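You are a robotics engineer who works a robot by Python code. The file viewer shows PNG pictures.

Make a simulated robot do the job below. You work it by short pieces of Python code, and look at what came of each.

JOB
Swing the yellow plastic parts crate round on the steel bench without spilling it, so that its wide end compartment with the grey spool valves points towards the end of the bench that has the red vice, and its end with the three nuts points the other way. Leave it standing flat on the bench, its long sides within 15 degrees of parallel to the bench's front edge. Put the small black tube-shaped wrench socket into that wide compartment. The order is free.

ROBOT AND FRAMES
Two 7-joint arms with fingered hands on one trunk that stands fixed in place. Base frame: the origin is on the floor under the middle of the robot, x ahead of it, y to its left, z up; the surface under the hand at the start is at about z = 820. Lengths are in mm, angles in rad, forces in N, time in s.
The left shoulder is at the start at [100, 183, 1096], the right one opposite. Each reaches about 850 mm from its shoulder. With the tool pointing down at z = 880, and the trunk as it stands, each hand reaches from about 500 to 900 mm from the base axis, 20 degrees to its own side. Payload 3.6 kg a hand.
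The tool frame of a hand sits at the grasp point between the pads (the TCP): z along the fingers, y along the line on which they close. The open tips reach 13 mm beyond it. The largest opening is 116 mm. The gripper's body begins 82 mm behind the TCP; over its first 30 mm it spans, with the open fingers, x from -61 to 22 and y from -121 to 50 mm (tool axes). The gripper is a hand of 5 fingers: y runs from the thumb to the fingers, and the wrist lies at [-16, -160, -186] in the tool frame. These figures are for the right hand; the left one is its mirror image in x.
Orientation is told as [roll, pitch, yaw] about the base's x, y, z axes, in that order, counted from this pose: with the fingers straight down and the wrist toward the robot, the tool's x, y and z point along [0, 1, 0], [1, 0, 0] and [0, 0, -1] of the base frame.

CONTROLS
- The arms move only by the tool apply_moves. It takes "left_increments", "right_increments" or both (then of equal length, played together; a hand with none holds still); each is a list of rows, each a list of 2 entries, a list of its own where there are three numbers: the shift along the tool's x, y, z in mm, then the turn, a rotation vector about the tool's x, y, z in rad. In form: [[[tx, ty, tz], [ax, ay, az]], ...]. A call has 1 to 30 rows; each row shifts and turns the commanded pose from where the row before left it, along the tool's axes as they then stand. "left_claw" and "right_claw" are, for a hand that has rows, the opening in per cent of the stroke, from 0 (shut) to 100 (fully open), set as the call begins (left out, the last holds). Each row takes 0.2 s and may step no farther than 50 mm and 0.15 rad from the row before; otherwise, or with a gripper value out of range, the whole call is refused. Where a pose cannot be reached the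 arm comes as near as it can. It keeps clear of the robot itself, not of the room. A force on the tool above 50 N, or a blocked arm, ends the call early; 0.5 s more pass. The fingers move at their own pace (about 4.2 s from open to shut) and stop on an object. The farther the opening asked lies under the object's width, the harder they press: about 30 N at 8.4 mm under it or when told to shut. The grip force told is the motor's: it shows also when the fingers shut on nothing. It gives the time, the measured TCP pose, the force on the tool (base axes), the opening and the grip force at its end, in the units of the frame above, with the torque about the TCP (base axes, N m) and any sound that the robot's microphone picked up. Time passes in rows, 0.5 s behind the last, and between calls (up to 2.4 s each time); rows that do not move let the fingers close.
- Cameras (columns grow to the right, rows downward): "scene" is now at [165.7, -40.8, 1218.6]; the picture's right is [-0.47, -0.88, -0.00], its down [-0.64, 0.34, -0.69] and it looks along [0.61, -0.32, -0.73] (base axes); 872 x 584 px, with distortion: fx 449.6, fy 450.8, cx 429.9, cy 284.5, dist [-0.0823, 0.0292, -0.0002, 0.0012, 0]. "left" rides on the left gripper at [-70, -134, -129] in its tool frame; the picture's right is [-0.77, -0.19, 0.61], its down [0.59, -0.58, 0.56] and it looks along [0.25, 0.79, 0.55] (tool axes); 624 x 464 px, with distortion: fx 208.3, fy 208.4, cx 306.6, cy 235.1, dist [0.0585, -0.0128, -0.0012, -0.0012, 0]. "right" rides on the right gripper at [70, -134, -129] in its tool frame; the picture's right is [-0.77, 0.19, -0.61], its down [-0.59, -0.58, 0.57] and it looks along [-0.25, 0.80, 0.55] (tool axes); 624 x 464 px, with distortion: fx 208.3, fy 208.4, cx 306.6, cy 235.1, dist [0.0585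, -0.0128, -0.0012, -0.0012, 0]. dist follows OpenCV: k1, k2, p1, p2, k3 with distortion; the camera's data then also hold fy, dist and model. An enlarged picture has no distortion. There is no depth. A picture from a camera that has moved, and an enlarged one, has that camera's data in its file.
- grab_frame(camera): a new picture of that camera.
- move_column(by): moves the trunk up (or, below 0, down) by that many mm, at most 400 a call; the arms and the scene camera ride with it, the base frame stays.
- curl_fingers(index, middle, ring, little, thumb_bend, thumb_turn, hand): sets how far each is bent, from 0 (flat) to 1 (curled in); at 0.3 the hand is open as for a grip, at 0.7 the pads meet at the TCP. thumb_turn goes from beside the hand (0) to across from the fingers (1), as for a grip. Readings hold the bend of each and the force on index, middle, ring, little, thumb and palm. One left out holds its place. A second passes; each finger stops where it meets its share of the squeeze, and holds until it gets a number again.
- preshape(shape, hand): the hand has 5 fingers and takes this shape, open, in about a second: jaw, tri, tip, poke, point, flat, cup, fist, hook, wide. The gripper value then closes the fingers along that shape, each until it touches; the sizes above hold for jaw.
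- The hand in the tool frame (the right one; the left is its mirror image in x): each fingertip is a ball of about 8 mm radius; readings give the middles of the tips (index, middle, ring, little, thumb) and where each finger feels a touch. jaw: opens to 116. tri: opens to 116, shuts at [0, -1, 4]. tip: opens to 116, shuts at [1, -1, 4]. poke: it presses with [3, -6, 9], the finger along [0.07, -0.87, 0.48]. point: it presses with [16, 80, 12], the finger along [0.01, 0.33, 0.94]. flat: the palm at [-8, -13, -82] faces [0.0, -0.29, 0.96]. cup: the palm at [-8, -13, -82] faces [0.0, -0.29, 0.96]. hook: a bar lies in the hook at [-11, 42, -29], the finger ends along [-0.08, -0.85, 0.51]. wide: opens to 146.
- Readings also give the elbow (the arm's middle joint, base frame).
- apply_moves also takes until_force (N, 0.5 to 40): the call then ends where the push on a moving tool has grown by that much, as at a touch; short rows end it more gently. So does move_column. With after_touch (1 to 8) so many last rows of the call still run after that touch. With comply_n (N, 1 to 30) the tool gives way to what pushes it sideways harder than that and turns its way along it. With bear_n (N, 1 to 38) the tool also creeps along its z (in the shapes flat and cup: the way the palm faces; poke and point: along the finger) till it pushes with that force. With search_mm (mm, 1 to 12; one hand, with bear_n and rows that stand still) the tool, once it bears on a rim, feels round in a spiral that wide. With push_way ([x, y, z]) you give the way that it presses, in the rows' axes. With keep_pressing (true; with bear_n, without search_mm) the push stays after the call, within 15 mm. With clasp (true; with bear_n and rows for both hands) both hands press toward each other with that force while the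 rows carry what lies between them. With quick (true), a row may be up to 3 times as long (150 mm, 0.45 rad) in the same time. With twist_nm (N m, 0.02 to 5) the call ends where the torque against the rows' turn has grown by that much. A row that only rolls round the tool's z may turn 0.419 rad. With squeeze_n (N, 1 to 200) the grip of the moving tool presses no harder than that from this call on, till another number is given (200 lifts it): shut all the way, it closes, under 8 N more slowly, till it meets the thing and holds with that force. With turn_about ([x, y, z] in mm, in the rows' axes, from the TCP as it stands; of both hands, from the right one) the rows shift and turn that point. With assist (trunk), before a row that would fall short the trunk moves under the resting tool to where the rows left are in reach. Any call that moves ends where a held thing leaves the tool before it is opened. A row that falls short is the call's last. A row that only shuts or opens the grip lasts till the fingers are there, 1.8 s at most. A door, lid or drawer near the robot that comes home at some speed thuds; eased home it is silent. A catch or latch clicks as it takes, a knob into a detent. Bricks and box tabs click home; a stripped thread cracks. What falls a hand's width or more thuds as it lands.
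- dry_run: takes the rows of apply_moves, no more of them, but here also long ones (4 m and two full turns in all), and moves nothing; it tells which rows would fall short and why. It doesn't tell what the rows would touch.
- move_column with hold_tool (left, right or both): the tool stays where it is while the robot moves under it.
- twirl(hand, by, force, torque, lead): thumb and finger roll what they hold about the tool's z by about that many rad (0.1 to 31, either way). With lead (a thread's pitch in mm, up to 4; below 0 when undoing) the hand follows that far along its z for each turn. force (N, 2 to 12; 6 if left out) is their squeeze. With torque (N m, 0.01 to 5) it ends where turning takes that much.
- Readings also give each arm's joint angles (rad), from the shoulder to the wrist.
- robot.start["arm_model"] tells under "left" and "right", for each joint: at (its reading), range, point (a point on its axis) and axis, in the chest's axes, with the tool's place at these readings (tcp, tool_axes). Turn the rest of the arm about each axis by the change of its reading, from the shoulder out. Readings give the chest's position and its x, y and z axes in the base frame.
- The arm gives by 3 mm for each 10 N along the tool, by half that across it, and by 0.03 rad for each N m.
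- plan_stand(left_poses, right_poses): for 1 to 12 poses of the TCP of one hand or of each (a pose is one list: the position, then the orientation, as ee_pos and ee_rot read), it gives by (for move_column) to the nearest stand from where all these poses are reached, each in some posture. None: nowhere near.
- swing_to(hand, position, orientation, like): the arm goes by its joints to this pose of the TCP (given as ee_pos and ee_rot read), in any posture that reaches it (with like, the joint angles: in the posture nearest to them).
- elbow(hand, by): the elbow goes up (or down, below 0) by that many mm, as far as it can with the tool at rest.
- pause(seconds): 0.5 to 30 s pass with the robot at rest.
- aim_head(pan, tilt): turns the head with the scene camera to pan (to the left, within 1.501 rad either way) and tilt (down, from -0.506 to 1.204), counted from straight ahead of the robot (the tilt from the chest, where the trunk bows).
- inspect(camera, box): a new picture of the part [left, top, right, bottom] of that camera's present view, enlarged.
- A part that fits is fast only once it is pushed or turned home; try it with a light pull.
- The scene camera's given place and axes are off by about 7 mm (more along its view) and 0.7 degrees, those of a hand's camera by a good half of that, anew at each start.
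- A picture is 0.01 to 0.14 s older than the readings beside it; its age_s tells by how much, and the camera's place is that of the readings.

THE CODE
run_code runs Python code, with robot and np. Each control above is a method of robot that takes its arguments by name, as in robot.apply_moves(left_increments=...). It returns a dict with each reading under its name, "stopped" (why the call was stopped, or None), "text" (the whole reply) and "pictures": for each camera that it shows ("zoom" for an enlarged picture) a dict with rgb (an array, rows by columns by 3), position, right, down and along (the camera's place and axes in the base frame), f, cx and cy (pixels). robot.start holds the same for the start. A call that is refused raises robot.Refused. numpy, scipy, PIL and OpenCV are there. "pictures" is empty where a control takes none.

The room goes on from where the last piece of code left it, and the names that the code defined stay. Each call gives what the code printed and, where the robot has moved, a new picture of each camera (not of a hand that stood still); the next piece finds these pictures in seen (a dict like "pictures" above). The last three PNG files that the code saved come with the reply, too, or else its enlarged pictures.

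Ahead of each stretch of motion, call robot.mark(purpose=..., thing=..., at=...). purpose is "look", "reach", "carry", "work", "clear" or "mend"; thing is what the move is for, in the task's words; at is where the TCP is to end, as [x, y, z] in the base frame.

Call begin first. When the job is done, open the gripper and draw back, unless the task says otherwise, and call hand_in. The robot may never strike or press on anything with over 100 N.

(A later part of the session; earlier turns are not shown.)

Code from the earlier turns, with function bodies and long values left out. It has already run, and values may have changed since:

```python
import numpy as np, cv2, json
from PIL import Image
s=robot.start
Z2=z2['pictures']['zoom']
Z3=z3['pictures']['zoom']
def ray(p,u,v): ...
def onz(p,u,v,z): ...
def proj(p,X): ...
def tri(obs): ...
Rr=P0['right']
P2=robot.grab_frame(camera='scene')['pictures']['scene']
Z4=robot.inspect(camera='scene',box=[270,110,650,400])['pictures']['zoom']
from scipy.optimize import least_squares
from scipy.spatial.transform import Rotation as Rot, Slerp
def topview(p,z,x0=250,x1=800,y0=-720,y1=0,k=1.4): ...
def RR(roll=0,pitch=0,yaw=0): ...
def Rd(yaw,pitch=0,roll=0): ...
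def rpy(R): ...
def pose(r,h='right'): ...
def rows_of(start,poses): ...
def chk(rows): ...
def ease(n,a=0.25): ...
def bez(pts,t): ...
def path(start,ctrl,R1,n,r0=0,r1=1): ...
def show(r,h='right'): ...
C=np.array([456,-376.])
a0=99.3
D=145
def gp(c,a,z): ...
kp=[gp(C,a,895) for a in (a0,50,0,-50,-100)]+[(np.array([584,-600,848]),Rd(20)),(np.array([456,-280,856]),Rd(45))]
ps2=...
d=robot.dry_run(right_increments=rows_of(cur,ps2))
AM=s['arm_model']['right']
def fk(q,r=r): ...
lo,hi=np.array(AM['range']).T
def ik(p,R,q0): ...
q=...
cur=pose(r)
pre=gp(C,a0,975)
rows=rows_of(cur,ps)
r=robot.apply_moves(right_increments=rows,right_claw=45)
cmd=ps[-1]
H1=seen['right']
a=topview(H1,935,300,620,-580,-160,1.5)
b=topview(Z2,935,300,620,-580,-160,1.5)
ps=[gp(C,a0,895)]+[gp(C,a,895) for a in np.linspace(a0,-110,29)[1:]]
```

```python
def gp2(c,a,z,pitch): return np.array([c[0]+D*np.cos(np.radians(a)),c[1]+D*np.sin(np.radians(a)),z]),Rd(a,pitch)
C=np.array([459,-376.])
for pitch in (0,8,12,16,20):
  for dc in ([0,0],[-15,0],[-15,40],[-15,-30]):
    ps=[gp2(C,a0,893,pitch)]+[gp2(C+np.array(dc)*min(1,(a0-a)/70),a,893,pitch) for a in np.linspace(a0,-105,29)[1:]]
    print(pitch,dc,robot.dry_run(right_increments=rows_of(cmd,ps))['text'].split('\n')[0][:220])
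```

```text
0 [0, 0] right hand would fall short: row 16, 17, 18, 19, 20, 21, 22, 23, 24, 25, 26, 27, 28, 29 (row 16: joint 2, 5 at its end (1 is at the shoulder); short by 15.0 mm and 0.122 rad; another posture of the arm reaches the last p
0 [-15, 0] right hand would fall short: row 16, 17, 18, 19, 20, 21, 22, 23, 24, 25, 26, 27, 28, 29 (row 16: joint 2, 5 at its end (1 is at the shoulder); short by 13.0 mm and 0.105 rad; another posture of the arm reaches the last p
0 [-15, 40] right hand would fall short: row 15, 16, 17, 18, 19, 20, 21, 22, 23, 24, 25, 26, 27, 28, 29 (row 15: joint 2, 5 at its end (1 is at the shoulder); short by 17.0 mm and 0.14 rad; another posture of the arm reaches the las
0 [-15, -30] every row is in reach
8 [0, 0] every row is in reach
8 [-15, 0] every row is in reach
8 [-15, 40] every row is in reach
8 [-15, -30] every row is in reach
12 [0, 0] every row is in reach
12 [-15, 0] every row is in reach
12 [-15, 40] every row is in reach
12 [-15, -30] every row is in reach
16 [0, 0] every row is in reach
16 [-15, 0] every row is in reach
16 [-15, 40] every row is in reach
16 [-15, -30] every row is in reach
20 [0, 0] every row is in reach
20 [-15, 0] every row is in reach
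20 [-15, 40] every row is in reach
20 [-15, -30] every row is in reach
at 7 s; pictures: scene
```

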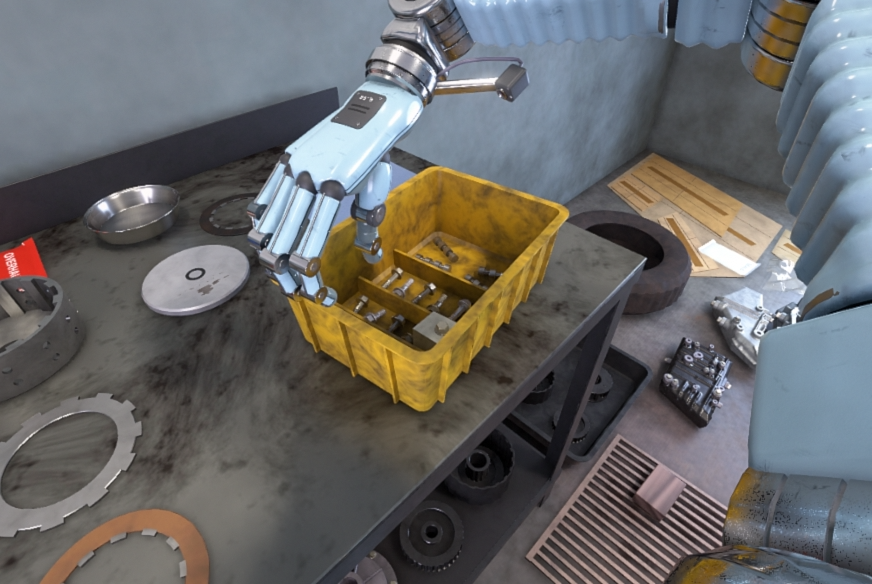

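```python
D=146;PT=12;ZG=893
g=gp2(C,a0,ZG,PT)
ps=[g]+[gp2(C+np.array([-15,15])*min(1,(a0-a)/70),a,ZG,PT) for a in np.linspace(a0,-100,20)[1:]]
ps+=[gp2(C+[-15,15],-100,975,PT),(np.array([584,-600,960]),Rd(5)),(np.array([584,-600,846]),Rd(5)),(np.array([584,-600,1000]),Rd(5)),(np.array([456,-280,1000]),Rd(45)),(np.array([456,-280,856]),Rd(45))]
print(robot.dry_run(right_increments=rows_of(cmd,ps))['text'])
ps=path(cmd,[g[0]+[-1,8,40],g[0]],g[1],6)
rows=rows_of(cmd,ps);print(chk(rows))
robot.mark(purpose='reach',thing='the yellow parts crate, its nut-end wall',at=g[0].tolist())
r=robot.apply_moves(right_increments=rows,right_claw=36);cmd=ps[-1];show(r)
if r['stopped'] is None and max(r['right_finger forces'])<1:
    r=robot.apply_moves(right_increments=[[[0,0,0],[0,0,0]]]*2,right_claw=0);show(r)
```

```text
every row is in reach
right fingertips at the last pose, as now bent (base frame): [[474.0, -249.0, 853.0], [487.0, -262.0, 854.0], [500.0, -274.0, 858.0], [514.0, -284.0, 874.0], [432.0, -304.0, 853.0]]
(6, np.float64(16.9), np.float64(0.042))
t 8.9 stopped None
  right_ee_pos: [436.6, -230.8, 894.5]
  right_ee_rot: [0.004, 0.208, 1.731]
  right_ft_force: [-0.6, -0.2, -0.3]
  right_ft_torque: [0.01, 0.0, 0.0]
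  right_grip_width: 41.7
  right_grasp_force: 0.0
  right_shape: jaw
  right_bend: [0.56, 0.55, 0.56, 0.56, 0.55, 1.0]
  right_finger forces: [0.0, 0.0, 0.1, 0.1, 0.0, 0.0]
  right_fingertips: [[9.2, 28.2, 5.1], [-9.5, 29.0, 4.0], [-27.3, 28.8, -0.3], [-43.9, 32.2, -17.1], [0.1, -28.5, 5.4]]
  right_joint angles: [-0.902, 2.26, 0.911, 1.721, 2.674, -1.114, -1.574]
  right_elbow: [212.9, -437.1, 1204.8]
  right joints allow a turn about the tool's z of: [0.698, -0.524]
  chest position: [59.2, -1.0, 1072.1]
t 11.7 stopped None
  right_ee_pos: [434.8, -229.7, 894.7]
  right_ee_rot: [0.0, 0.199, 1.732]
  right_ft_force: [-0.8, 2.2, 0.2]
  right_mean force: [-0.23, 1.49, -0.12]
  right_ft_torque: [0.33, 0.08, 0.0]
  right_grip_width: 0.1
  right_grasp_force: 30.4
  right_shape: jaw
  right_bend: [0.67, 0.67, 0.68, 0.7, 0.69, 1.0]
  right_finger forces: [17.7, 11.3, 2.2, 0.3, 29.0, 0.0]
  right_fingertips: [[8.8, 11.2, 5.2], [-9.4, 12.5, 3.9], [-26.9, 11.6, -0.9], [-44.3, 10.6, -15.5], [-0.1, -2.9, 1.2]]
  right_touch: [[10.1, 7.2, 5.8], [-7.9, 6.6, 9.5], [-27.0, 6.0, -0.5], [-44.4, 3.6, -16.2], [-0.3, 0.8, -0.2]]
  right_joint angles: [-0.908, 2.257, 0.913, 1.723, 2.683, -1.11, -1.583]
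  right_elbow: [213.9, -438.5, 1202.7]
  right joints allow a turn about the tool's z of: [0.698, -0.524]
  chest position: [59.3, -0.9, 1072.1]
at 12 s; pictures: scene, right
```

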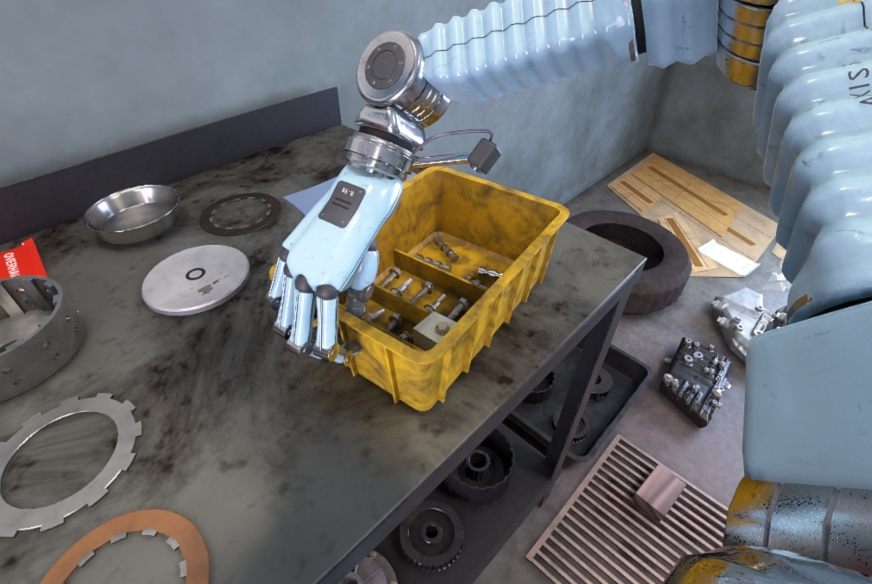

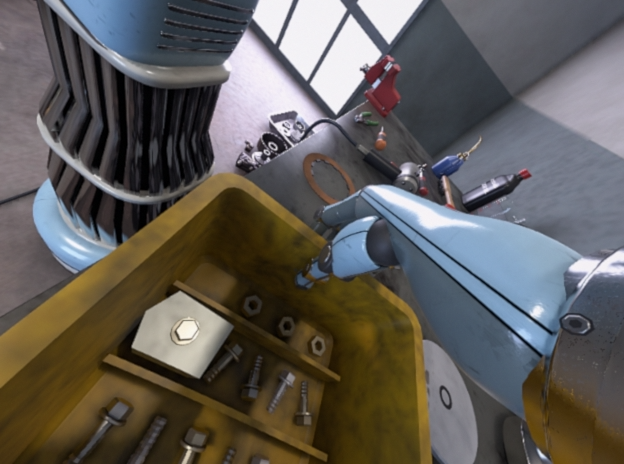

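```python
H2=seen['right'];rg=r
def cen(a): return C+np.array([-12,0])*min(1,(a0-a)/70)
ps=[gp2(cen(a),a,ZG+1,PT) for a in a0-40*ease(10)]
rows=rows_of(cmd,ps);print(chk(rows))
robot.mark(purpose='work',thing='the yellow parts crate, swung round on the bench',at=gp2(cen(-90),-90,ZG,PT)[0].tolist())
r=robot.apply_moves(right_increments=rows);cmd=ps[-1];show(r);print(cmd[0],np.degrees(rpy(cmd[1])))
```

```text
(10, np.float64(11.7), np.float64(0.085))
t 14.8 stopped None
  right_ee_pos: [528.8, -250.9, 895.2]
  right_ee_rot: [0.0, 0.195, 1.048]
  right_ft_force: [1.2, 0.0, -1.4]
  right_ft_torque: [0.26, -0.09, 0.33]
  right_grip_width: 2.6
  right_grasp_force: 30.5
  right_shape: jaw
  right_bend: [0.69, 0.67, 0.67, 0.7, 0.69, 1.0]
  right_finger forces: [14.2, 10.6, 3.7, 3.2, 30.9, 0.0]
  right_fingertips: [[9.6, 10.3, 5.0], [-9.4, 12.5, 3.9], [-27.1, 12.7, -0.4], [-44.2, 11.1, -16.2], [0.0, -4.5, 0.9]]
  right_touch: [[8.9, 5.8, 4.7], [-13.0, 7.2, 9.8], [-27.7, 7.3, -0.2], [-45.0, 6.1, -16.4], [-0.2, 1.5, 1.3]]
  right_joint angles: [-0.848, 2.292, 0.803, 1.649, 2.655, -0.745, -1.058]
  right_elbow: [215.9, -430.7, 1209.9]
  right joints allow a turn about the tool's z of: [0.349, -0.524]
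  chest position: [60.2, -1.3, 1071.0]
[ 526.7 -250.5  894. ] [ 0.  12.  59.3]
at 15 s; pictures: scene, right
```

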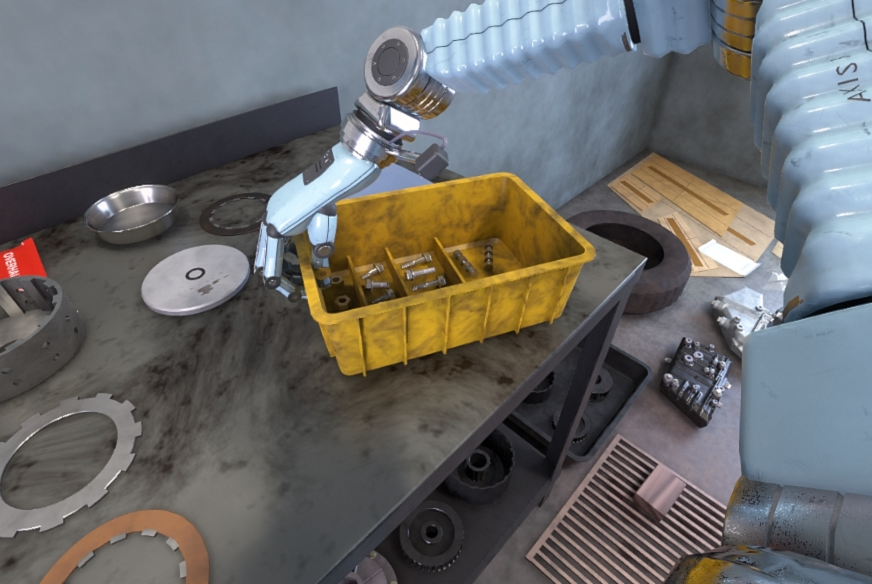

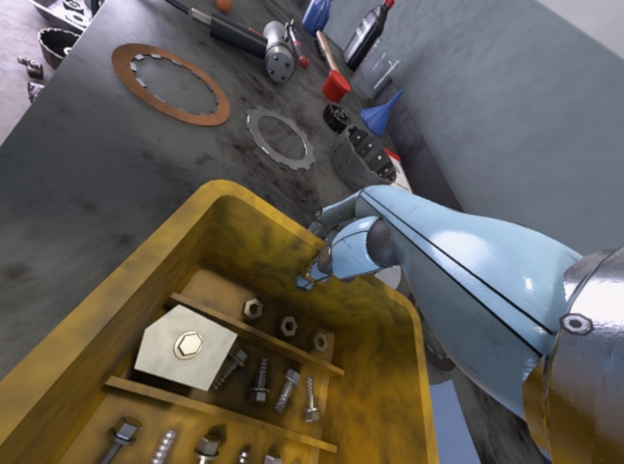

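```python
def rimpts(c,ang,z,hl=157.5,hw=107.5,rad=22):
    pts=[]
    for k,(sx,sy) in enumerate([(1,1),(-1,1),(-1,-1),(1,-1)]):
        for t in np.linspace(0,np.pi/2,7)+k*np.pi/2:
            pts.append([sx*(hl-rad)+rad*np.cos(t),sy*(hw-rad)+rad*np.sin(t)])
    a=np.radians(ang);M=np.array([[np.cos(a),-np.sin(a)],[np.sin(a),np.cos(a)]])
    p=np.array(pts)@M.T+c;return np.c_[p,np.full(len(p),z)]
Zs=robot.inspect(camera='scene',box=[240,120,660,420])['pictures']['zoom']
Image.fromarray(topview(Zs,935,240,680,-620,-140,1.5)).save('top.png')
Sx=seen['scene']
a_=onz(Sx,335,322,935);b_=onz(Sx,585,261,935);print(a_,b_,np.degrees(np.arctan2(*(a_-b_)[1::-1])))
for n in (22,26,30):
  for end in (-95,):
    ps=[gp2(cen(a),a,ZG+1,PT) for a in 59.3+(end-59.3)*ease(n,0.15)]
    print(n,chk(rows_of(cmd,ps)),robot.dry_run(right_increments=rows_of(cmd,ps))['text'].split('\n')[0][:260])
q=np.array(r['right_joint angles'])
for p,R in ps[::2]:
    q,e=ik(p,R,q);print(p,round(np.degrees(rpy(R))[2]),np.degrees(q).round(),round(e,1),fk(q)[2][3])
```

```text
[ 422.7 -215.9  935. ] [ 303.9 -462.   935. ] 64.22140511559203
22 (22, np.float64(20.0), np.float64(0.137)) every row is in reach
26 (26, np.float64(16.9), np.float64(0.116)) every row is in reach
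30 (30, np.float64(14.7), np.float64(0.101)) every row is in reach
[ 529.7 -252.5  894. ] 58 [-48. 132.  45.  95. 151. -42. -58.] 0.0 [ 218.5 -429.1 1211.6]
[ 542.7 -262.6  894. ] 51 [-46. 132.  42.  94. 150. -38. -52.] 0.0 [ 218.8 -427.1 1214.7]
[ 560.9 -282.5  894. ] 40 [-43. 133.  36.  94. 147. -33. -41.] 0.0 [ 219.3 -422.6 1221.9]
[ 575.6 -306.8  894. ] 28 [-38. 136.  28.  94. 146. -27. -29.] 0.0 [ 220.5 -414.3 1233.2]
[ 586.8 -333.9  894. ] 17 [-33. 140.  19.  93. 146. -22. -19.] 0.0 [ 225.  -400.  1247.8]
[ 592.4 -362.7  894. ] 5 [-30. 145.  10.  93. 148. -17.  -9.] 0.0 [ 231.8 -380.  1263.7]
[ 592.1 -392.1  894. ] -6 [-29. 147.   6.  94. 137. -16.  13.] 0.1 [ 233.8 -371.3 1270.3]
[ 586.  -420.8  894. ] -18 [-28. 147.   4.  94. 118. -18.  40.] 0.2 [ 231.2 -371.4 1272.2]
[ 574.2 -447.6  894. ] -29 [-26. 147.   2.  95. 106. -22.  60.] 0.1 [ 228.1 -371.6 1274.6]
[ 557.3 -471.6  894. ] -41 [-25. 147.  -0.  96. 100. -28.  75.] 0.1 [ 224.6 -371.6 1277.4]
[ 536.  -491.8  894. ] -52 [-23. 147.  -2.  98.  97. -34.  87.] 0.0 [ 220.6 -371.6 1280.4]
[ 511.  -507.2  894. ] -64 [-22. 147.  -4.  99.  97. -40.  97.] 0.0 [ 216.4 -371.5 1283.5]
[ 483.5 -517.4  894. ] -76 [-20. 147.  -5. 101.  98. -46. 106.] 0.0 [ 212.2 -371.4 1286.5]
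[ 455.6 -521.7  894. ] -87 [-18. 147.  -7. 103. 100. -52. 114.] 0.0 [ 208.2 -371.2 1289.2]
[ 438.1 -521.7  894. ] -93 [-18. 147.  -7. 104. 102. -56. 119.] 0.0 [ 205.8 -371.1 1290.8]
at 15 s; pictures: scene, top.png
```

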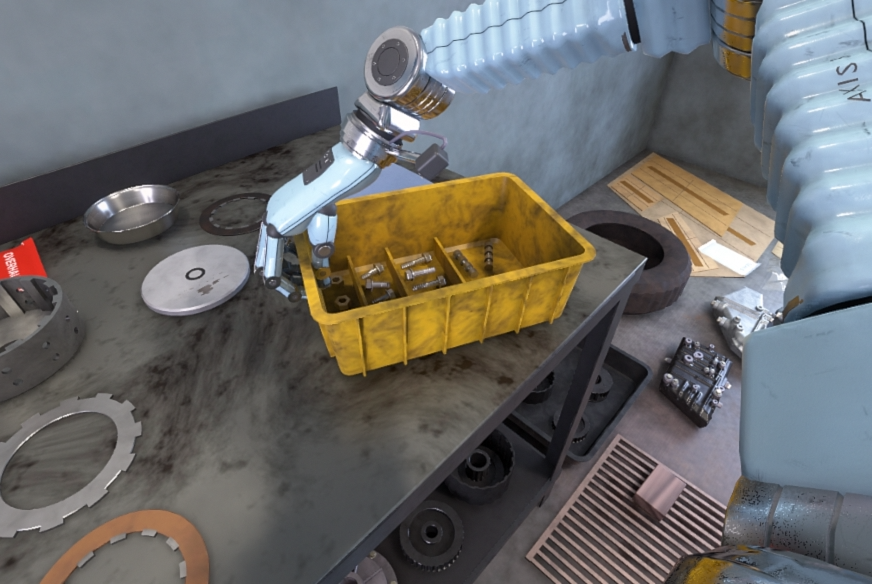

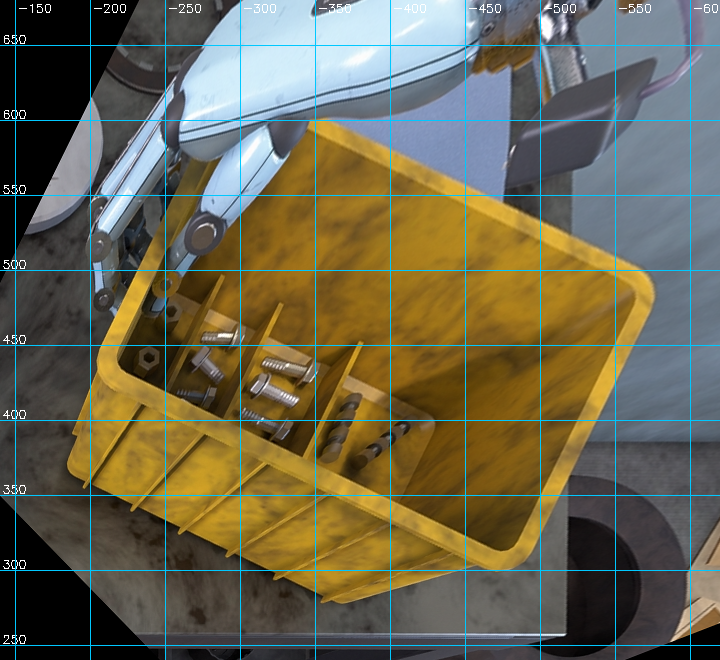

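```python
c1=cen(59.3)
def cen2(a): return np.array([np.interp(a,[-95,-45,30,59.3],[456,445,442,c1[0]]),np.interp(a,[-95,59.3],[-352,-376])])
ps=[gp2(cen2(a),a,ZG+1,PT) for a in 59.3+(-95-59.3)*ease(30,0.12)]
rows=rows_of(cmd,ps);print(chk(rows))
d=robot.dry_run(right_increments=rows)['text'];print(d.split('\n')[0])
if d.startswith('every'):
    robot.mark(purpose='work',thing='the yellow parts crate, swung round on the bench',at=ps[-1][0].tolist())
    r=robot.apply_moves(right_increments=rows);cmd=ps[-1];show(r);print(cmd[0],np.degrees(rpy(cmd[1])))
```

```text
(30, np.float64(13.7), np.float64(0.098))
every row is in reach
t 21.2 stopped None
  right_ee_pos: [443.2, -497.4, 894.8]
  right_ee_rot: [0.004, 0.203, -1.65]
  right_ft_force: [0.0, -0.8, -4.5]
  right_ft_torque: [-0.3, 0.0, 0.21]
  right_grip_width: 2.5
  right_grasp_force: 30.2
  right_shape: jaw
  right_bend: [0.69, 0.67, 0.68, 0.7, 0.69, 1.0]
  right_finger forces: [14.9, 10.3, 3.7, 3.4, 31.5, 0.0]
  right_fingertips: [[8.8, 8.7, 4.8], [-9.2, 10.3, 4.9], [-26.8, 12.1, 0.0], [-43.8, 10.6, -16.6], [-0.1, -4.9, 1.9]]
  right_touch: [[8.2, 4.9, 4.9], [-7.8, 6.3, 8.8], [-28.5, 6.5, 0.1], [-44.3, 5.2, -15.9], [-0.3, 0.7, 1.4]]
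  right_joint angles: [-0.356, 2.327, 0.197, 1.845, 1.571, -1.306, 2.185]
  right_elbow: [188.4, -422.7, 1251.2]
  right joints allow a turn about the tool's z of: [0.873, -0.175]
  chest position: [61.0, -0.5, 1071.8]
[ 443.3 -497.4  894. ] [  0.  12. -95.]
at 21 s; pictures: scene, right
```

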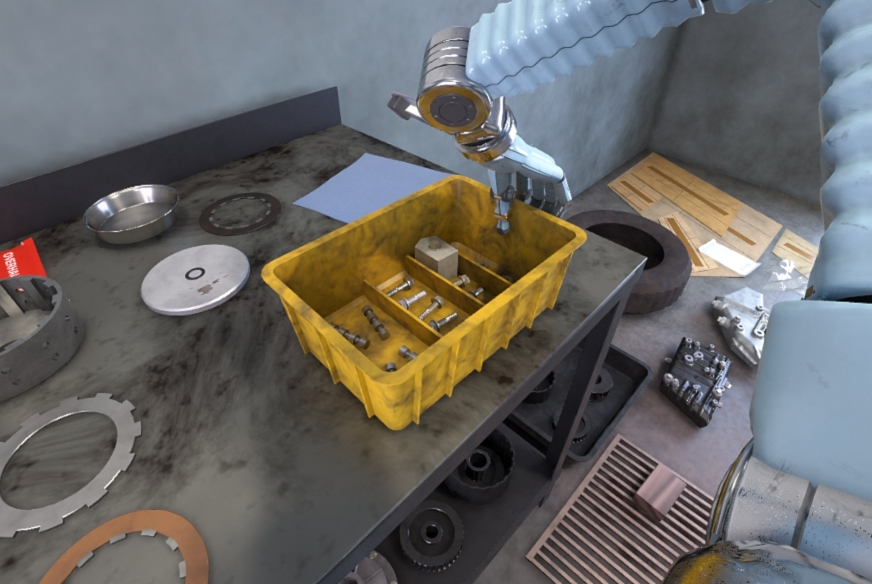

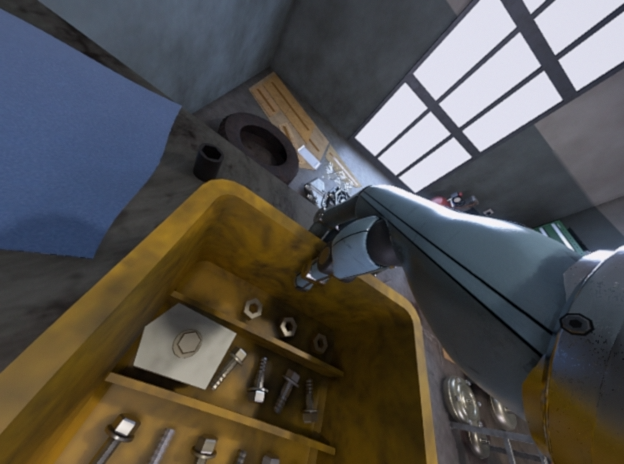

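```python
H3=seen['right'];S3=seen['scene']
Z7=robot.inspect(camera='scene',box=[240,130,640,440])['pictures']['zoom']
Z8=robot.inspect(camera='right',box=[160,125,260,200])['pictures']['zoom']
Image.fromarray(Z8['rgb']).save('sock.png')
a=topview(Z4,823,560,960,-720,-300,1.1);b=topview(Z7,823,560,960,-720,-300,1.1);c=topview(Rr,820,560,960,-720,-300,1.1);d_=topview(H3,820,560,960,-720,-300,1.1)
Image.fromarray(np.vstack([np.hstack([a,b]),np.hstack([c,d_])])).save('cloth.png')
Image.fromarray(np.hstack([topview(Z7,935,300,600,-560,-160,1.5),topview(H3,930,300,600,-560,-160,1.5)])).save('top.png')
print('before',onz(P2,284,198,823),onz(P2,382,157,823),'after',onz(S3,293,203,823),onz(S3,366,153,823))
print('now near corners',onz(H3,93,257,820),onz(H3,180,106,820))
print('edge',onz(S3,644,259,823),onz(S3,316,580,823))
```

```text
before [ 854.5 -400.   823. ] [ 856.7 -641.1  823. ] after [ 825.1 -401.   823. ] [ 896.1 -629.4  823. ]
now near corners [ 596.5 -457.5  820. ] [ 666.8 -679.   820. ]
edge [ 297.7 -681.1  823. ] [299.1 -83.5 823. ]
at 21 s; pictures: sock.png, cloth.png, top.png
```

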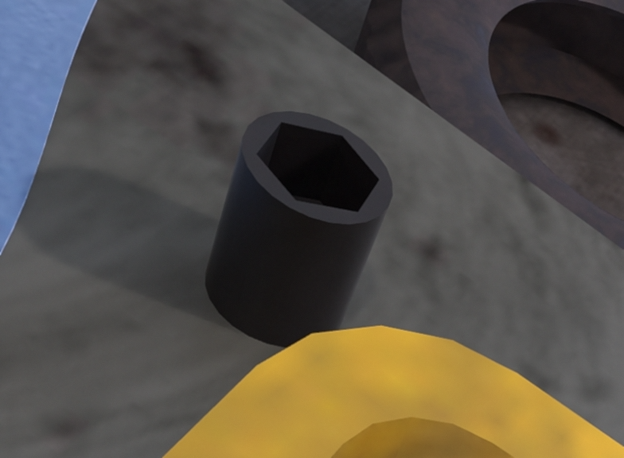

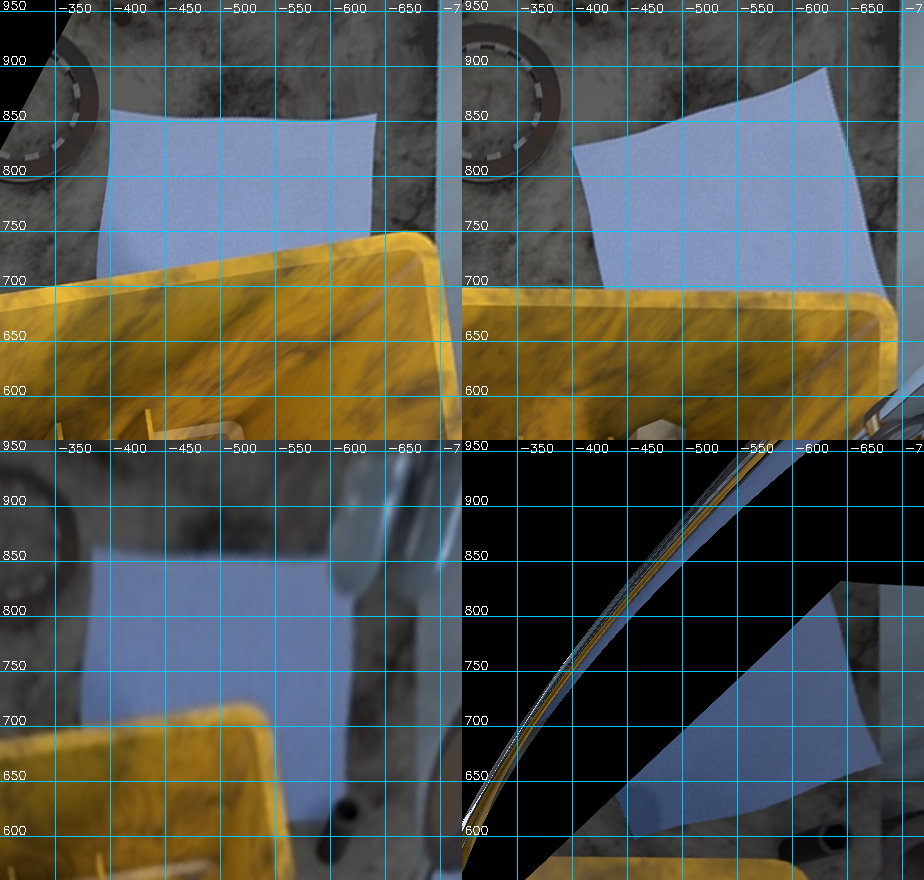

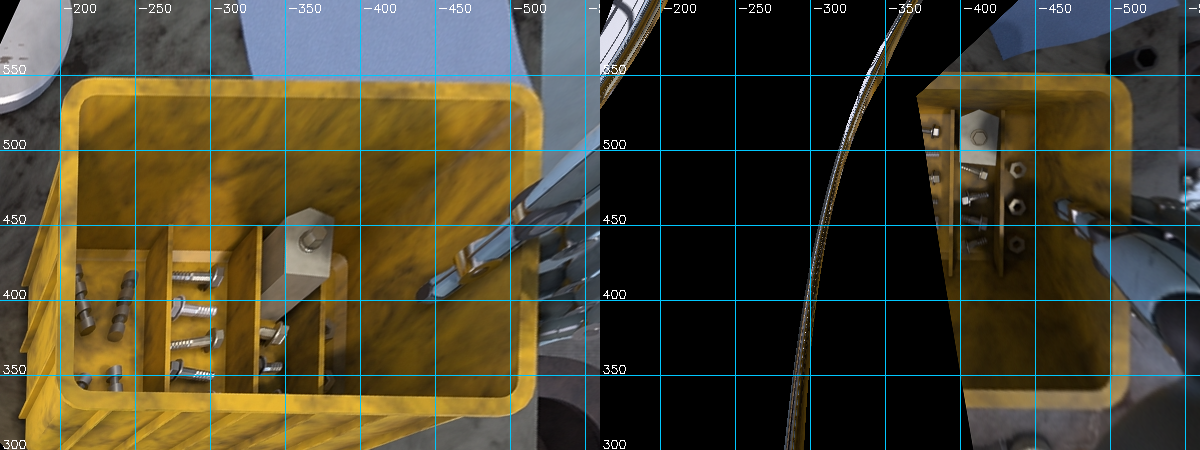

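```python
print('top tri',tri([(Z8,317,167),(Z3,322,281)]))
hexp=[(282,123),(343,134),(379,180),(358,212),(293,200),(258,154)]
for z in (854,858,862):
    print(z,np.mean([onz(Z8,u,v,z) for u,v in hexp],0),'dia',np.linalg.norm(onz(Z8,243,145,z)-onz(Z8,392,192,z)),onz(Z3,322,281,z))
for z in (816,820,824):
    a_,b_=onz(Z8,206,277,z),onz(Z8,345,317,z);print(z,(a_+b_)/2,np.linalg.norm(a_-b_),onz(Z3,279,319,z))
Z9=robot.inspect(camera='scene',box=[300,260,460,390])['pictures']['zoom']
Image.fromarray(Z9['rgb']).save('comp.png')
Image.fromarray(topview(Z9,835,330,560,-370,-190,3)).save('top.png')
```

```text
top tri (array([ 586.4, -600. ,  857.4]), [0.0021351302538394888, 0.0021351302538943242])
854 [ 587.3 -604.   854. ] dia 27.15268244796267 [ 589.7 -601.5  854. ]
858 [ 585.9 -599.8  858. ] dia 26.59911094035882 [ 585.9 -599.7  858. ]
862 [ 584.6 -595.6  862. ] dia 26.04553943275517 [ 582.1 -598.   862. ]
816 [ 586.5 -603.1  816. ] 27.58335583062806 [ 589.9 -603.   816. ]
820 [ 585.4 -599.6  820. ] 27.112248130702593 [ 586.4 -601.4  820. ]
824 [ 584.3 -596.1  824. ] 26.641140430777433 [ 583.  -599.8  824. ]
at 21 s; pictures: comp.png, top.png
```

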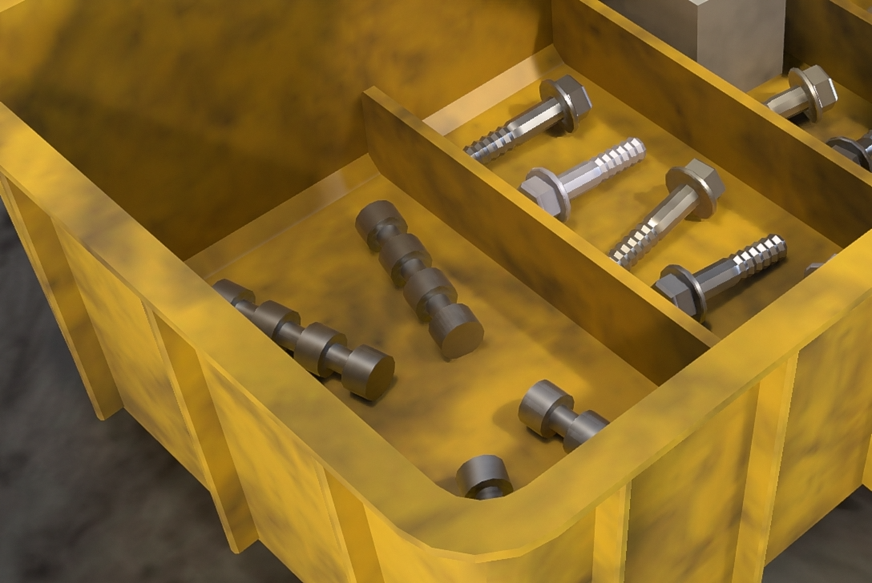

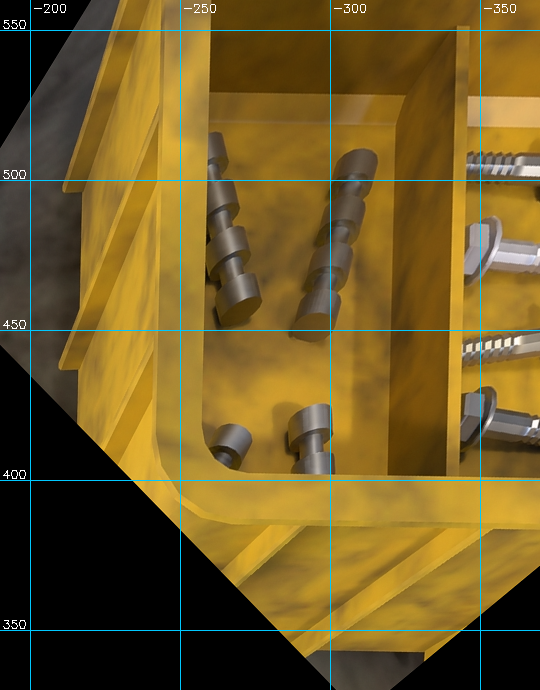

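```python
SK=np.array([586,-600,850.]);RS=Rd(-15,10)
up=(cmd[0]+[0,-8,68],cmd[1])
p1=[(cmd[0]+(up[0]-cmd[0])*t,cmd[1]) for t in (0.15,0.4,0.7,1.0)]
sl=Slerp([0,1],Rot.from_matrix([up[1],RS]))
ctrl=[up[0],up[0]+[5,-15,50],SK+[0,0,170],SK+[0,0,55]]
n=13
ts=np.arange(1,n+1)/n; tp=1-(1-ts)**1.3
p2=[(bez(ctrl,t),sl(float(e)).as_matrix()) for t,e in zip(tp,np.minimum(1,np.r_[ease(12,0.12),1]))]
rest=[(SK,RS),(SK+[0,0,140],RS),(np.array([520,-430,1000]),Rd(-8,10)),(np.array([440,-255,990]),Rd(0,10)),(np.array([440,-255,854]),Rd(0,10))]
print(chk(rows_of(cmd,p1+p2)))
d=robot.dry_run(right_increments=rows_of(cmd,p1+p2+rest))['text'];print(d)
if d.startswith('every'):
    robot.mark(purpose='clear',thing='the yellow parts crate',at=up[0].tolist())
    r=robot.apply_moves(right_increments=[[[0,0,0],[0,0,0]]],right_claw=44);show(r)
    if r['right_grip_width']>38:
        robot.mark(purpose='reach',thing='the black wrench socket',at=SK.tolist())
        r=robot.apply_moves(right_increments=rows_of(cmd,p1+p2));cmd=p2[-1];show(r);print(cmd[0])
```

```text
(17, np.float64(21.5), np.float64(0.127))
every row is in reach
right fingertips at the last pose, as now bent (base frame): [[449.0, -245.0, 849.0], [451.0, -263.0, 849.0], [452.0, -281.0, 853.0], [453.0, -298.0, 870.0], [435.0, -254.0, 854.0]]
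t 23.8 stopped None
  right_ee_pos: [444.1, -496.9, 893.8]
  right_ee_rot: [-0.002, 0.21, -1.659]
  right_ft_force: [0.7, -0.2, 0.1]
  right_mean force: [-0.26, -0.13, -0.69]
  right_ft_torque: [-0.01, 0.0, 0.02]
  right_grip_width: 51.9
  right_grasp_force: 0.1
  right_shape: jaw
  right_bend: [0.52, 0.52, 0.52, 0.53, 0.52, 1.0]
  right_finger forces: [0.1, 0.0, 0.0, 0.0, 0.0, 0.1]
  right_fingertips: [[9.4, 34.5, 4.2], [-9.7, 32.2, 4.5], [-26.9, 33.9, 0.5], [-44.1, 37.5, -15.7], [-0.5, -33.7, 5.3]]
  right_joint angles: [-0.374, 2.332, 0.206, 1.829, 1.588, -1.304, 2.176]
  right_elbow: [188.7, -420.2, 1250.0]
  right joints allow a turn about the tool's z of: [0.873, -0.175]
  chest position: [60.8, -0.2, 1071.9]
t 27.6 stopped None
  right_ee_pos: [587.6, -600.4, 906.5]
  right_ee_rot: [0.001, 0.179, -0.262]
  right_ft_force: [0.5, 0.5, -0.9]
  right_ft_torque: [0.0, -0.02, 0.02]
  right_grip_width: 51.9
  right_grasp_force: 0.0
  right_shape: jaw
  right_bend: [0.52, 0.52, 0.52, 0.53, 0.52, 1.0]
  right_finger forces: [0.0, 0.0, 0.0, 0.1, 0.0, 0.1]
  right_fingertips: [[9.4, 34.5, 4.2], [-9.7, 32.2, 4.5], [-26.9, 33.9, 0.5], [-44.1, 37.5, -15.7], [-0.5, -33.7, 5.3]]
  right_joint angles: [-1.098, 2.244, 0.74, 0.937, 2.468, -0.649, -0.258]
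  right_elbow: [215.6, -451.4, 1173.5]
  right joints allow a turn about the tool's z of: [0.0, 0.0]
  chest position: [60.6, -0.3, 1071.9]
[ 586. -600.  905.]
at 28 s; pictures: scene, right
```

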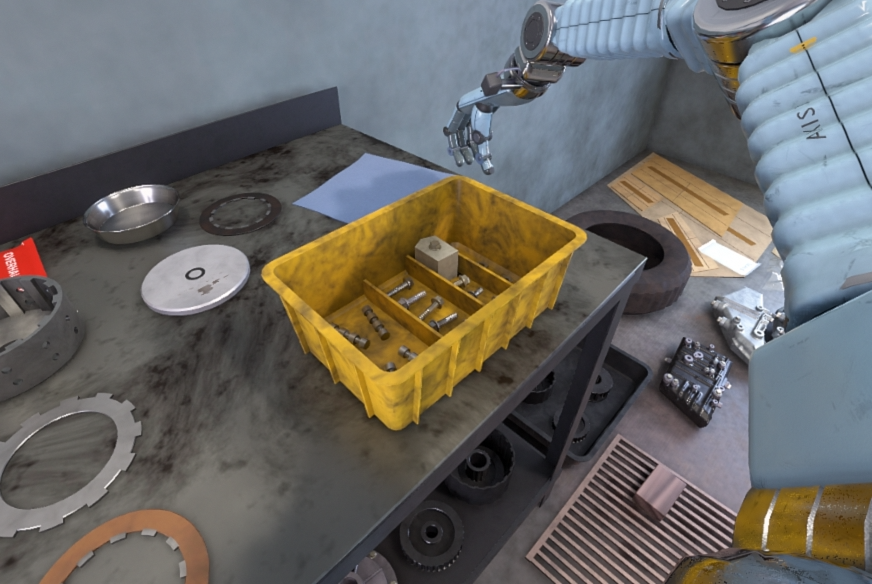

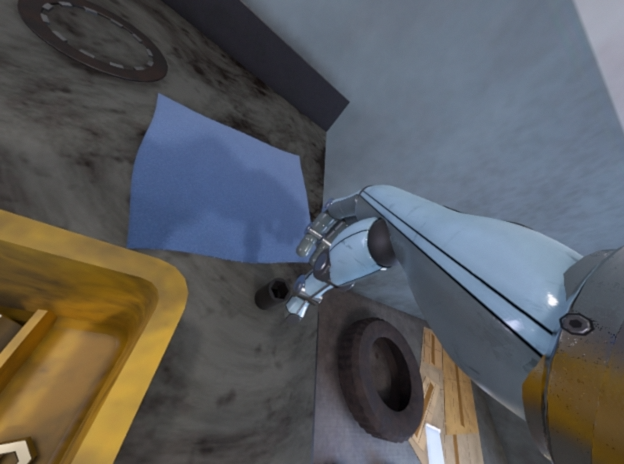

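```python
H4=seen['right']
Z10=robot.inspect(camera='right',box=[235,235,345,325])['pictures']['zoom']
im=Z10['rgb'].copy()
def circ(c,z,rad): t=np.linspace(0,2*np.pi,40);return np.c_[c[0]+rad*np.cos(t),c[1]+rad*np.sin(t),np.full(40,z)]
def draw(im,p,X,col=(255,0,0)): cv2.polylines(im,[proj(p,X).round().astype(np.int32)],True,col,1)
draw(im,Z10,circ(SK,857.5,13.3));draw(im,Z10,circ(SK,820,13.3))
p_,R_=pose(r)
for t in r['right_fingertips']:
    cv2.circle(im,tuple(int(v) for v in proj(Z10,p_+R_@t)[0]),3,(0,255,0),-1)
Image.fromarray(im).save('sock.png')
cs=np.array([onz(H4,u,v,821) for u,v in [(160,93),(299,156),(128,248)]]+[onz(H3,180,106,821)]);print(cs,cs.mean(0))
Image.fromarray(np.hstack([topview(Rr,821,560,960,-720,-300,1.3),topview(H4,821,560,960,-720,-300,1.3)])).save('cloth.png')
print(robot.dry_run(right_increments=rows_of(cmd,rest))['text'])
```

```text
[[ 826.9 -386.4  821. ]
 [ 896.7 -612.7  821. ]
 [ 596.4 -459.6  821. ]
 [ 666.1 -677.8  821. ]] [ 746.6 -534.1  821. ]
every row is in reach
right fingertips at the last pose, as now bent (base frame): [[473.0, -245.0, 846.0], [472.0, -264.0, 846.0], [474.0, -281.0, 850.0], [480.0, -298.0, 865.0], [406.0, -254.0, 856.0]]
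at 28 s; pictures: scene, sock.png, cloth.png
```

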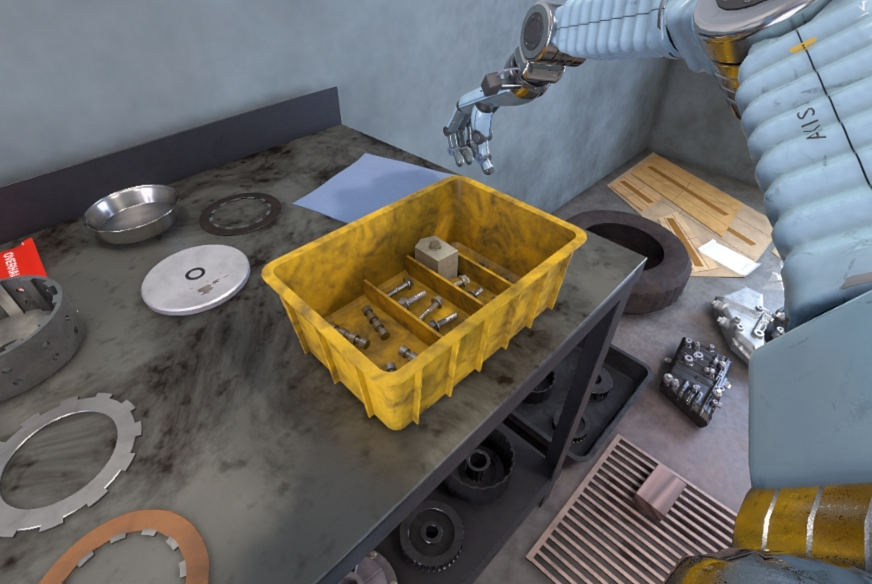

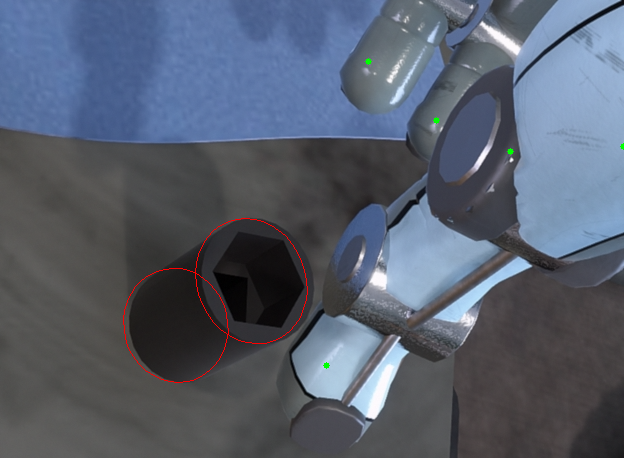

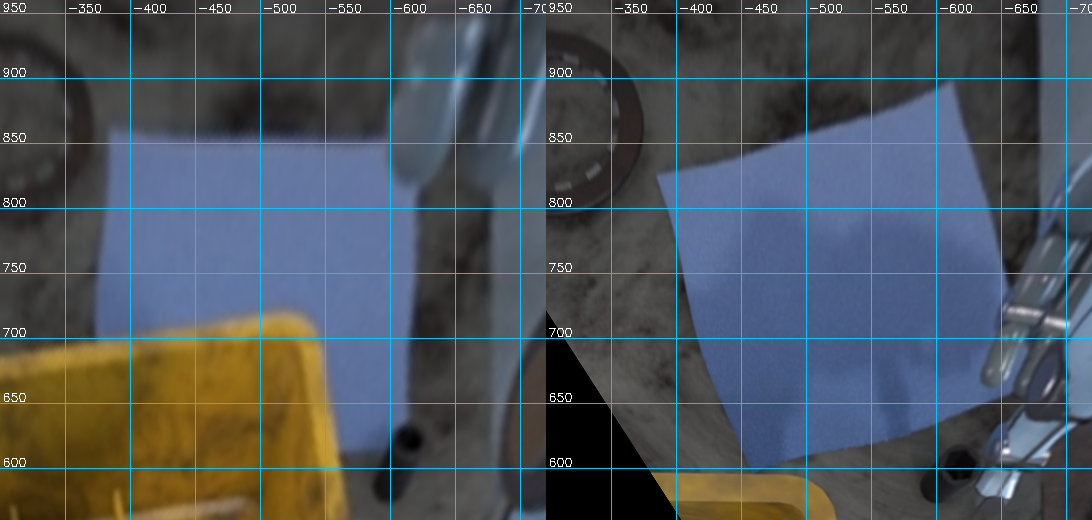

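```python
SK=np.array([586.5,-600.5,849.5])
ps=[(cmd[0]+(SK-cmd[0])*t,RS) for t in ease(5)]
robot.mark(purpose='reach',thing='the black wrench socket',at=SK.tolist())
r=robot.apply_moves(right_increments=rows_of(cmd,ps));cmd=ps[-1];print(r['stopped'],r['right_ee_pos'],r['right_ee_rot'],r['right_finger forces'])
if r['stopped'] is None and np.linalg.norm(np.array(r['right_ee_pos'])-SK)<4:
    r=robot.apply_moves(right_increments=[[[0,0,0],[0,0,0]]],right_claw=0,squeeze_n=12)
show(r)
Z11=robot.inspect(camera='right',box=[245,205,365,300])['pictures']['zoom']
```

```text
None [588.1, -599.6, 852.0] [0.001, 0.179, -0.262] [0.0, 0.0, 0.0, 0.0, 0.1, 0.1]
t 30.9 stopped None
  right_ee_pos: [588.2, -599.8, 851.9]
  right_ee_rot: [0.001, 0.179, -0.262]
  right_ft_force: [-0.6, 0.0, 0.6]
  right_mean force: [-0.06, 0.03, 0.08]
  right_ft_torque: [-0.02, 0.0, 0.03]
  right_grip_width: 16.3
  right_grasp_force: 8.8
  right_shape: jaw
  right_bend: [0.63, 0.64, 0.67, 0.67, 0.65, 1.0]
  right_finger forces: [3.6, 1.2, 0.0, 0.0, 5.0, 0.1]
  right_fingertips: [[8.9, 17.9, 3.9], [-10.6, 17.0, 3.5], [-27.2, 13.4, 0.1], [-43.1, 16.2, -15.8], [-0.1, -19.9, 3.5]]
  right_touch: [[6.8, 12.0, 3.8], [-6.6, 11.1, 4.1], -, -, [-0.1, -13.2, 4.5]]
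  right_joint angles: [-1.18, 2.325, 0.579, 0.941, 2.803, -0.501, -0.447]
  right_elbow: [232.2, -441.3, 1165.3]
  right joints allow a turn about the tool's z of: [0.349, 0.0]
  chest position: [60.8, -0.4, 1071.9]
at 31 s; pictures: scene, right, 078_zoom.png
```

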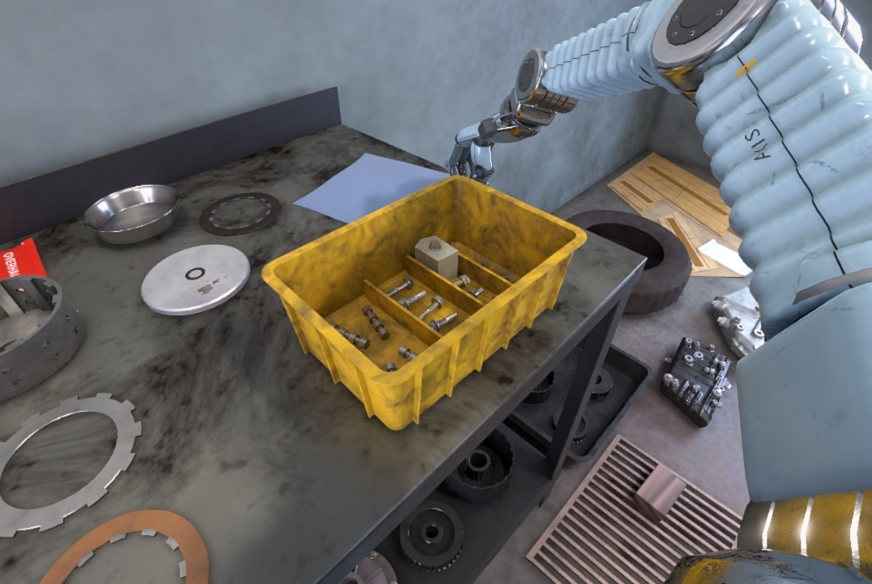

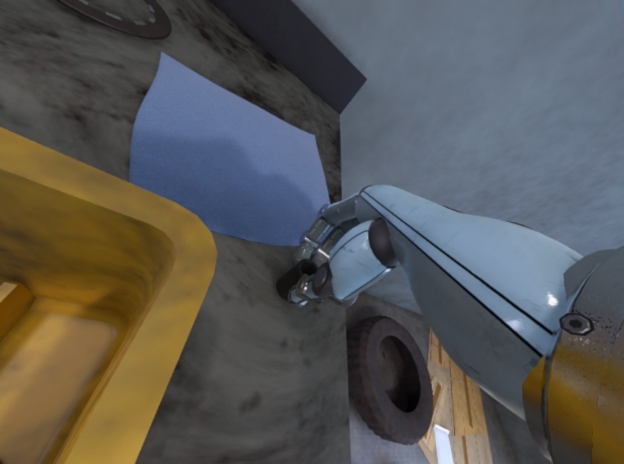

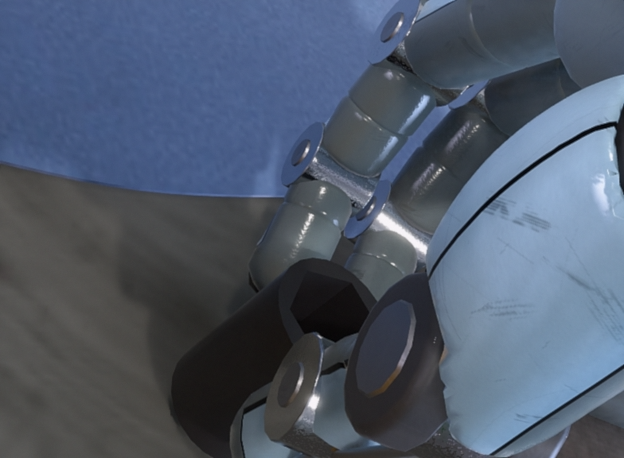

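```python
RP=Rd(0,10);PL=np.array([440,-260,854.])
from scipy.interpolate import make_interp_spline, BSpline
def bsp(ctrl,n,a=0.2):
    ctrl=np.array(ctrl,float);k=3;m=len(ctrl)
    sp=BSpline(np.r_[[0]*k,np.linspace(0,1,m-k+1),[1]*k],ctrl,k)
    t=np.linspace(0,1,500);X=sp(t);Ls=np.r_[0,np.cumsum(np.linalg.norm(np.diff(X,axis=0),axis=1))]
    e=ease(n,a);return sp(np.interp(e*Ls[-1],Ls,t)),np.clip(e,0,1)
X,e=bsp([SK,SK+[0,0,70],SK+[0,0,165],[520,-440,1020],[440,-265,1015],[440,-260,950]],20)
sl=Slerp([0,1],Rot.from_matrix([RS,RP]))
ps=[(x,sl(float(t)).as_matrix()) for x,t in zip(X,e)];print(X)
rows=rows_of(cmd,ps);print(chk(rows))
d=robot.dry_run(right_increments=rows_of(cmd,ps+[(PL+[0,0,50],RP),(PL,RP)]))['text'];print(d)
if d.startswith('every'):
    robot.mark(purpose='carry',thing='the black wrench socket, into the wide compartment',at=PL.tolist())
    r=robot.apply_moves(right_increments=rows);cmd=ps[-1];show(r)
    Z12=robot.inspect(camera='right',box=[170,215,370,375])['pictures']['zoom']
```

```text
[[ 586.5 -600.5  857.9]
 [ 586.5 -600.5  874. ]
 [ 586.3 -600.1  897.8]
 [ 585.6 -598.3  928.4]
 [ 583.3 -592.8  958.5]
 [ 577.8 -579.6  985.4]
 [ 568.3 -556.6 1002.9]
 [ 557.  -529.5 1011.6]
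 [ 545.1 -501.5 1015.6]
 [ 533.1 -473.4 1017.3]
 [ 520.8 -445.2 1017.8]
 [ 508.5 -417.1 1017.8]
 [ 496.  -389.1 1017.3]
 [ 483.6 -361.1 1015.6]
 [ 471.2 -333.3 1011.9]
 [ 459.1 -306.1 1004.7]
 [ 448.2 -281.   990.9]
 [ 442.1 -266.5  973.4]
 [ 440.2 -261.2  958.4]
 [ 440.  -260.   950. ]]
(20, np.float64(30.7), np.float64(0.015))
every row is in reach
right fingertips at the last pose, as now bent (base frame): [[458.0, -250.0, 849.0], [456.0, -269.0, 849.0], [453.0, -286.0, 854.0], [459.0, -302.0, 869.0], [420.0, -258.0, 855.0]]
t 35.3 stopped None
  right_ee_pos: [441.3, -259.7, 951.7]
  right_ee_rot: [0.003, 0.168, 0.001]
  right_ft_force: [0.0, 0.1, -0.8]
  right_ft_torque: [0.03, 0.0, 0.01]
  right_grip_width: 12.9
  right_grasp_force: 12.3
  right_shape: jaw
  right_bend: [0.64, 0.65, 0.7, 0.7, 0.65, 1.0]
  right_finger forces: [9.1, 5.7, 0.1, 0.0, 13.8, 0.1]
  right_fingertips: [[8.3, 15.5, 5.2], [-10.2, 15.2, 5.3], [-27.0, 8.0, 0.3], [-42.8, 10.5, -15.5], [-0.1, -19.9, 3.5]]
  right_touch: [[7.1, 11.7, 5.0], [-5.7, 11.4, 8.3], -, -, [-0.5, -13.2, 4.1]]
  right_joint angles: [0.028, 1.808, 0.48, 2.423, 1.386, -1.211, 1.042]
  right_elbow: [121.9, -493.3, 1144.6]
  right joints allow a turn about the tool's z of: [1.222, -2.094]
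  chest position: [60.7, -0.3, 1071.8]
at 35 s; pictures: scene, right, 082_zoom.png
```

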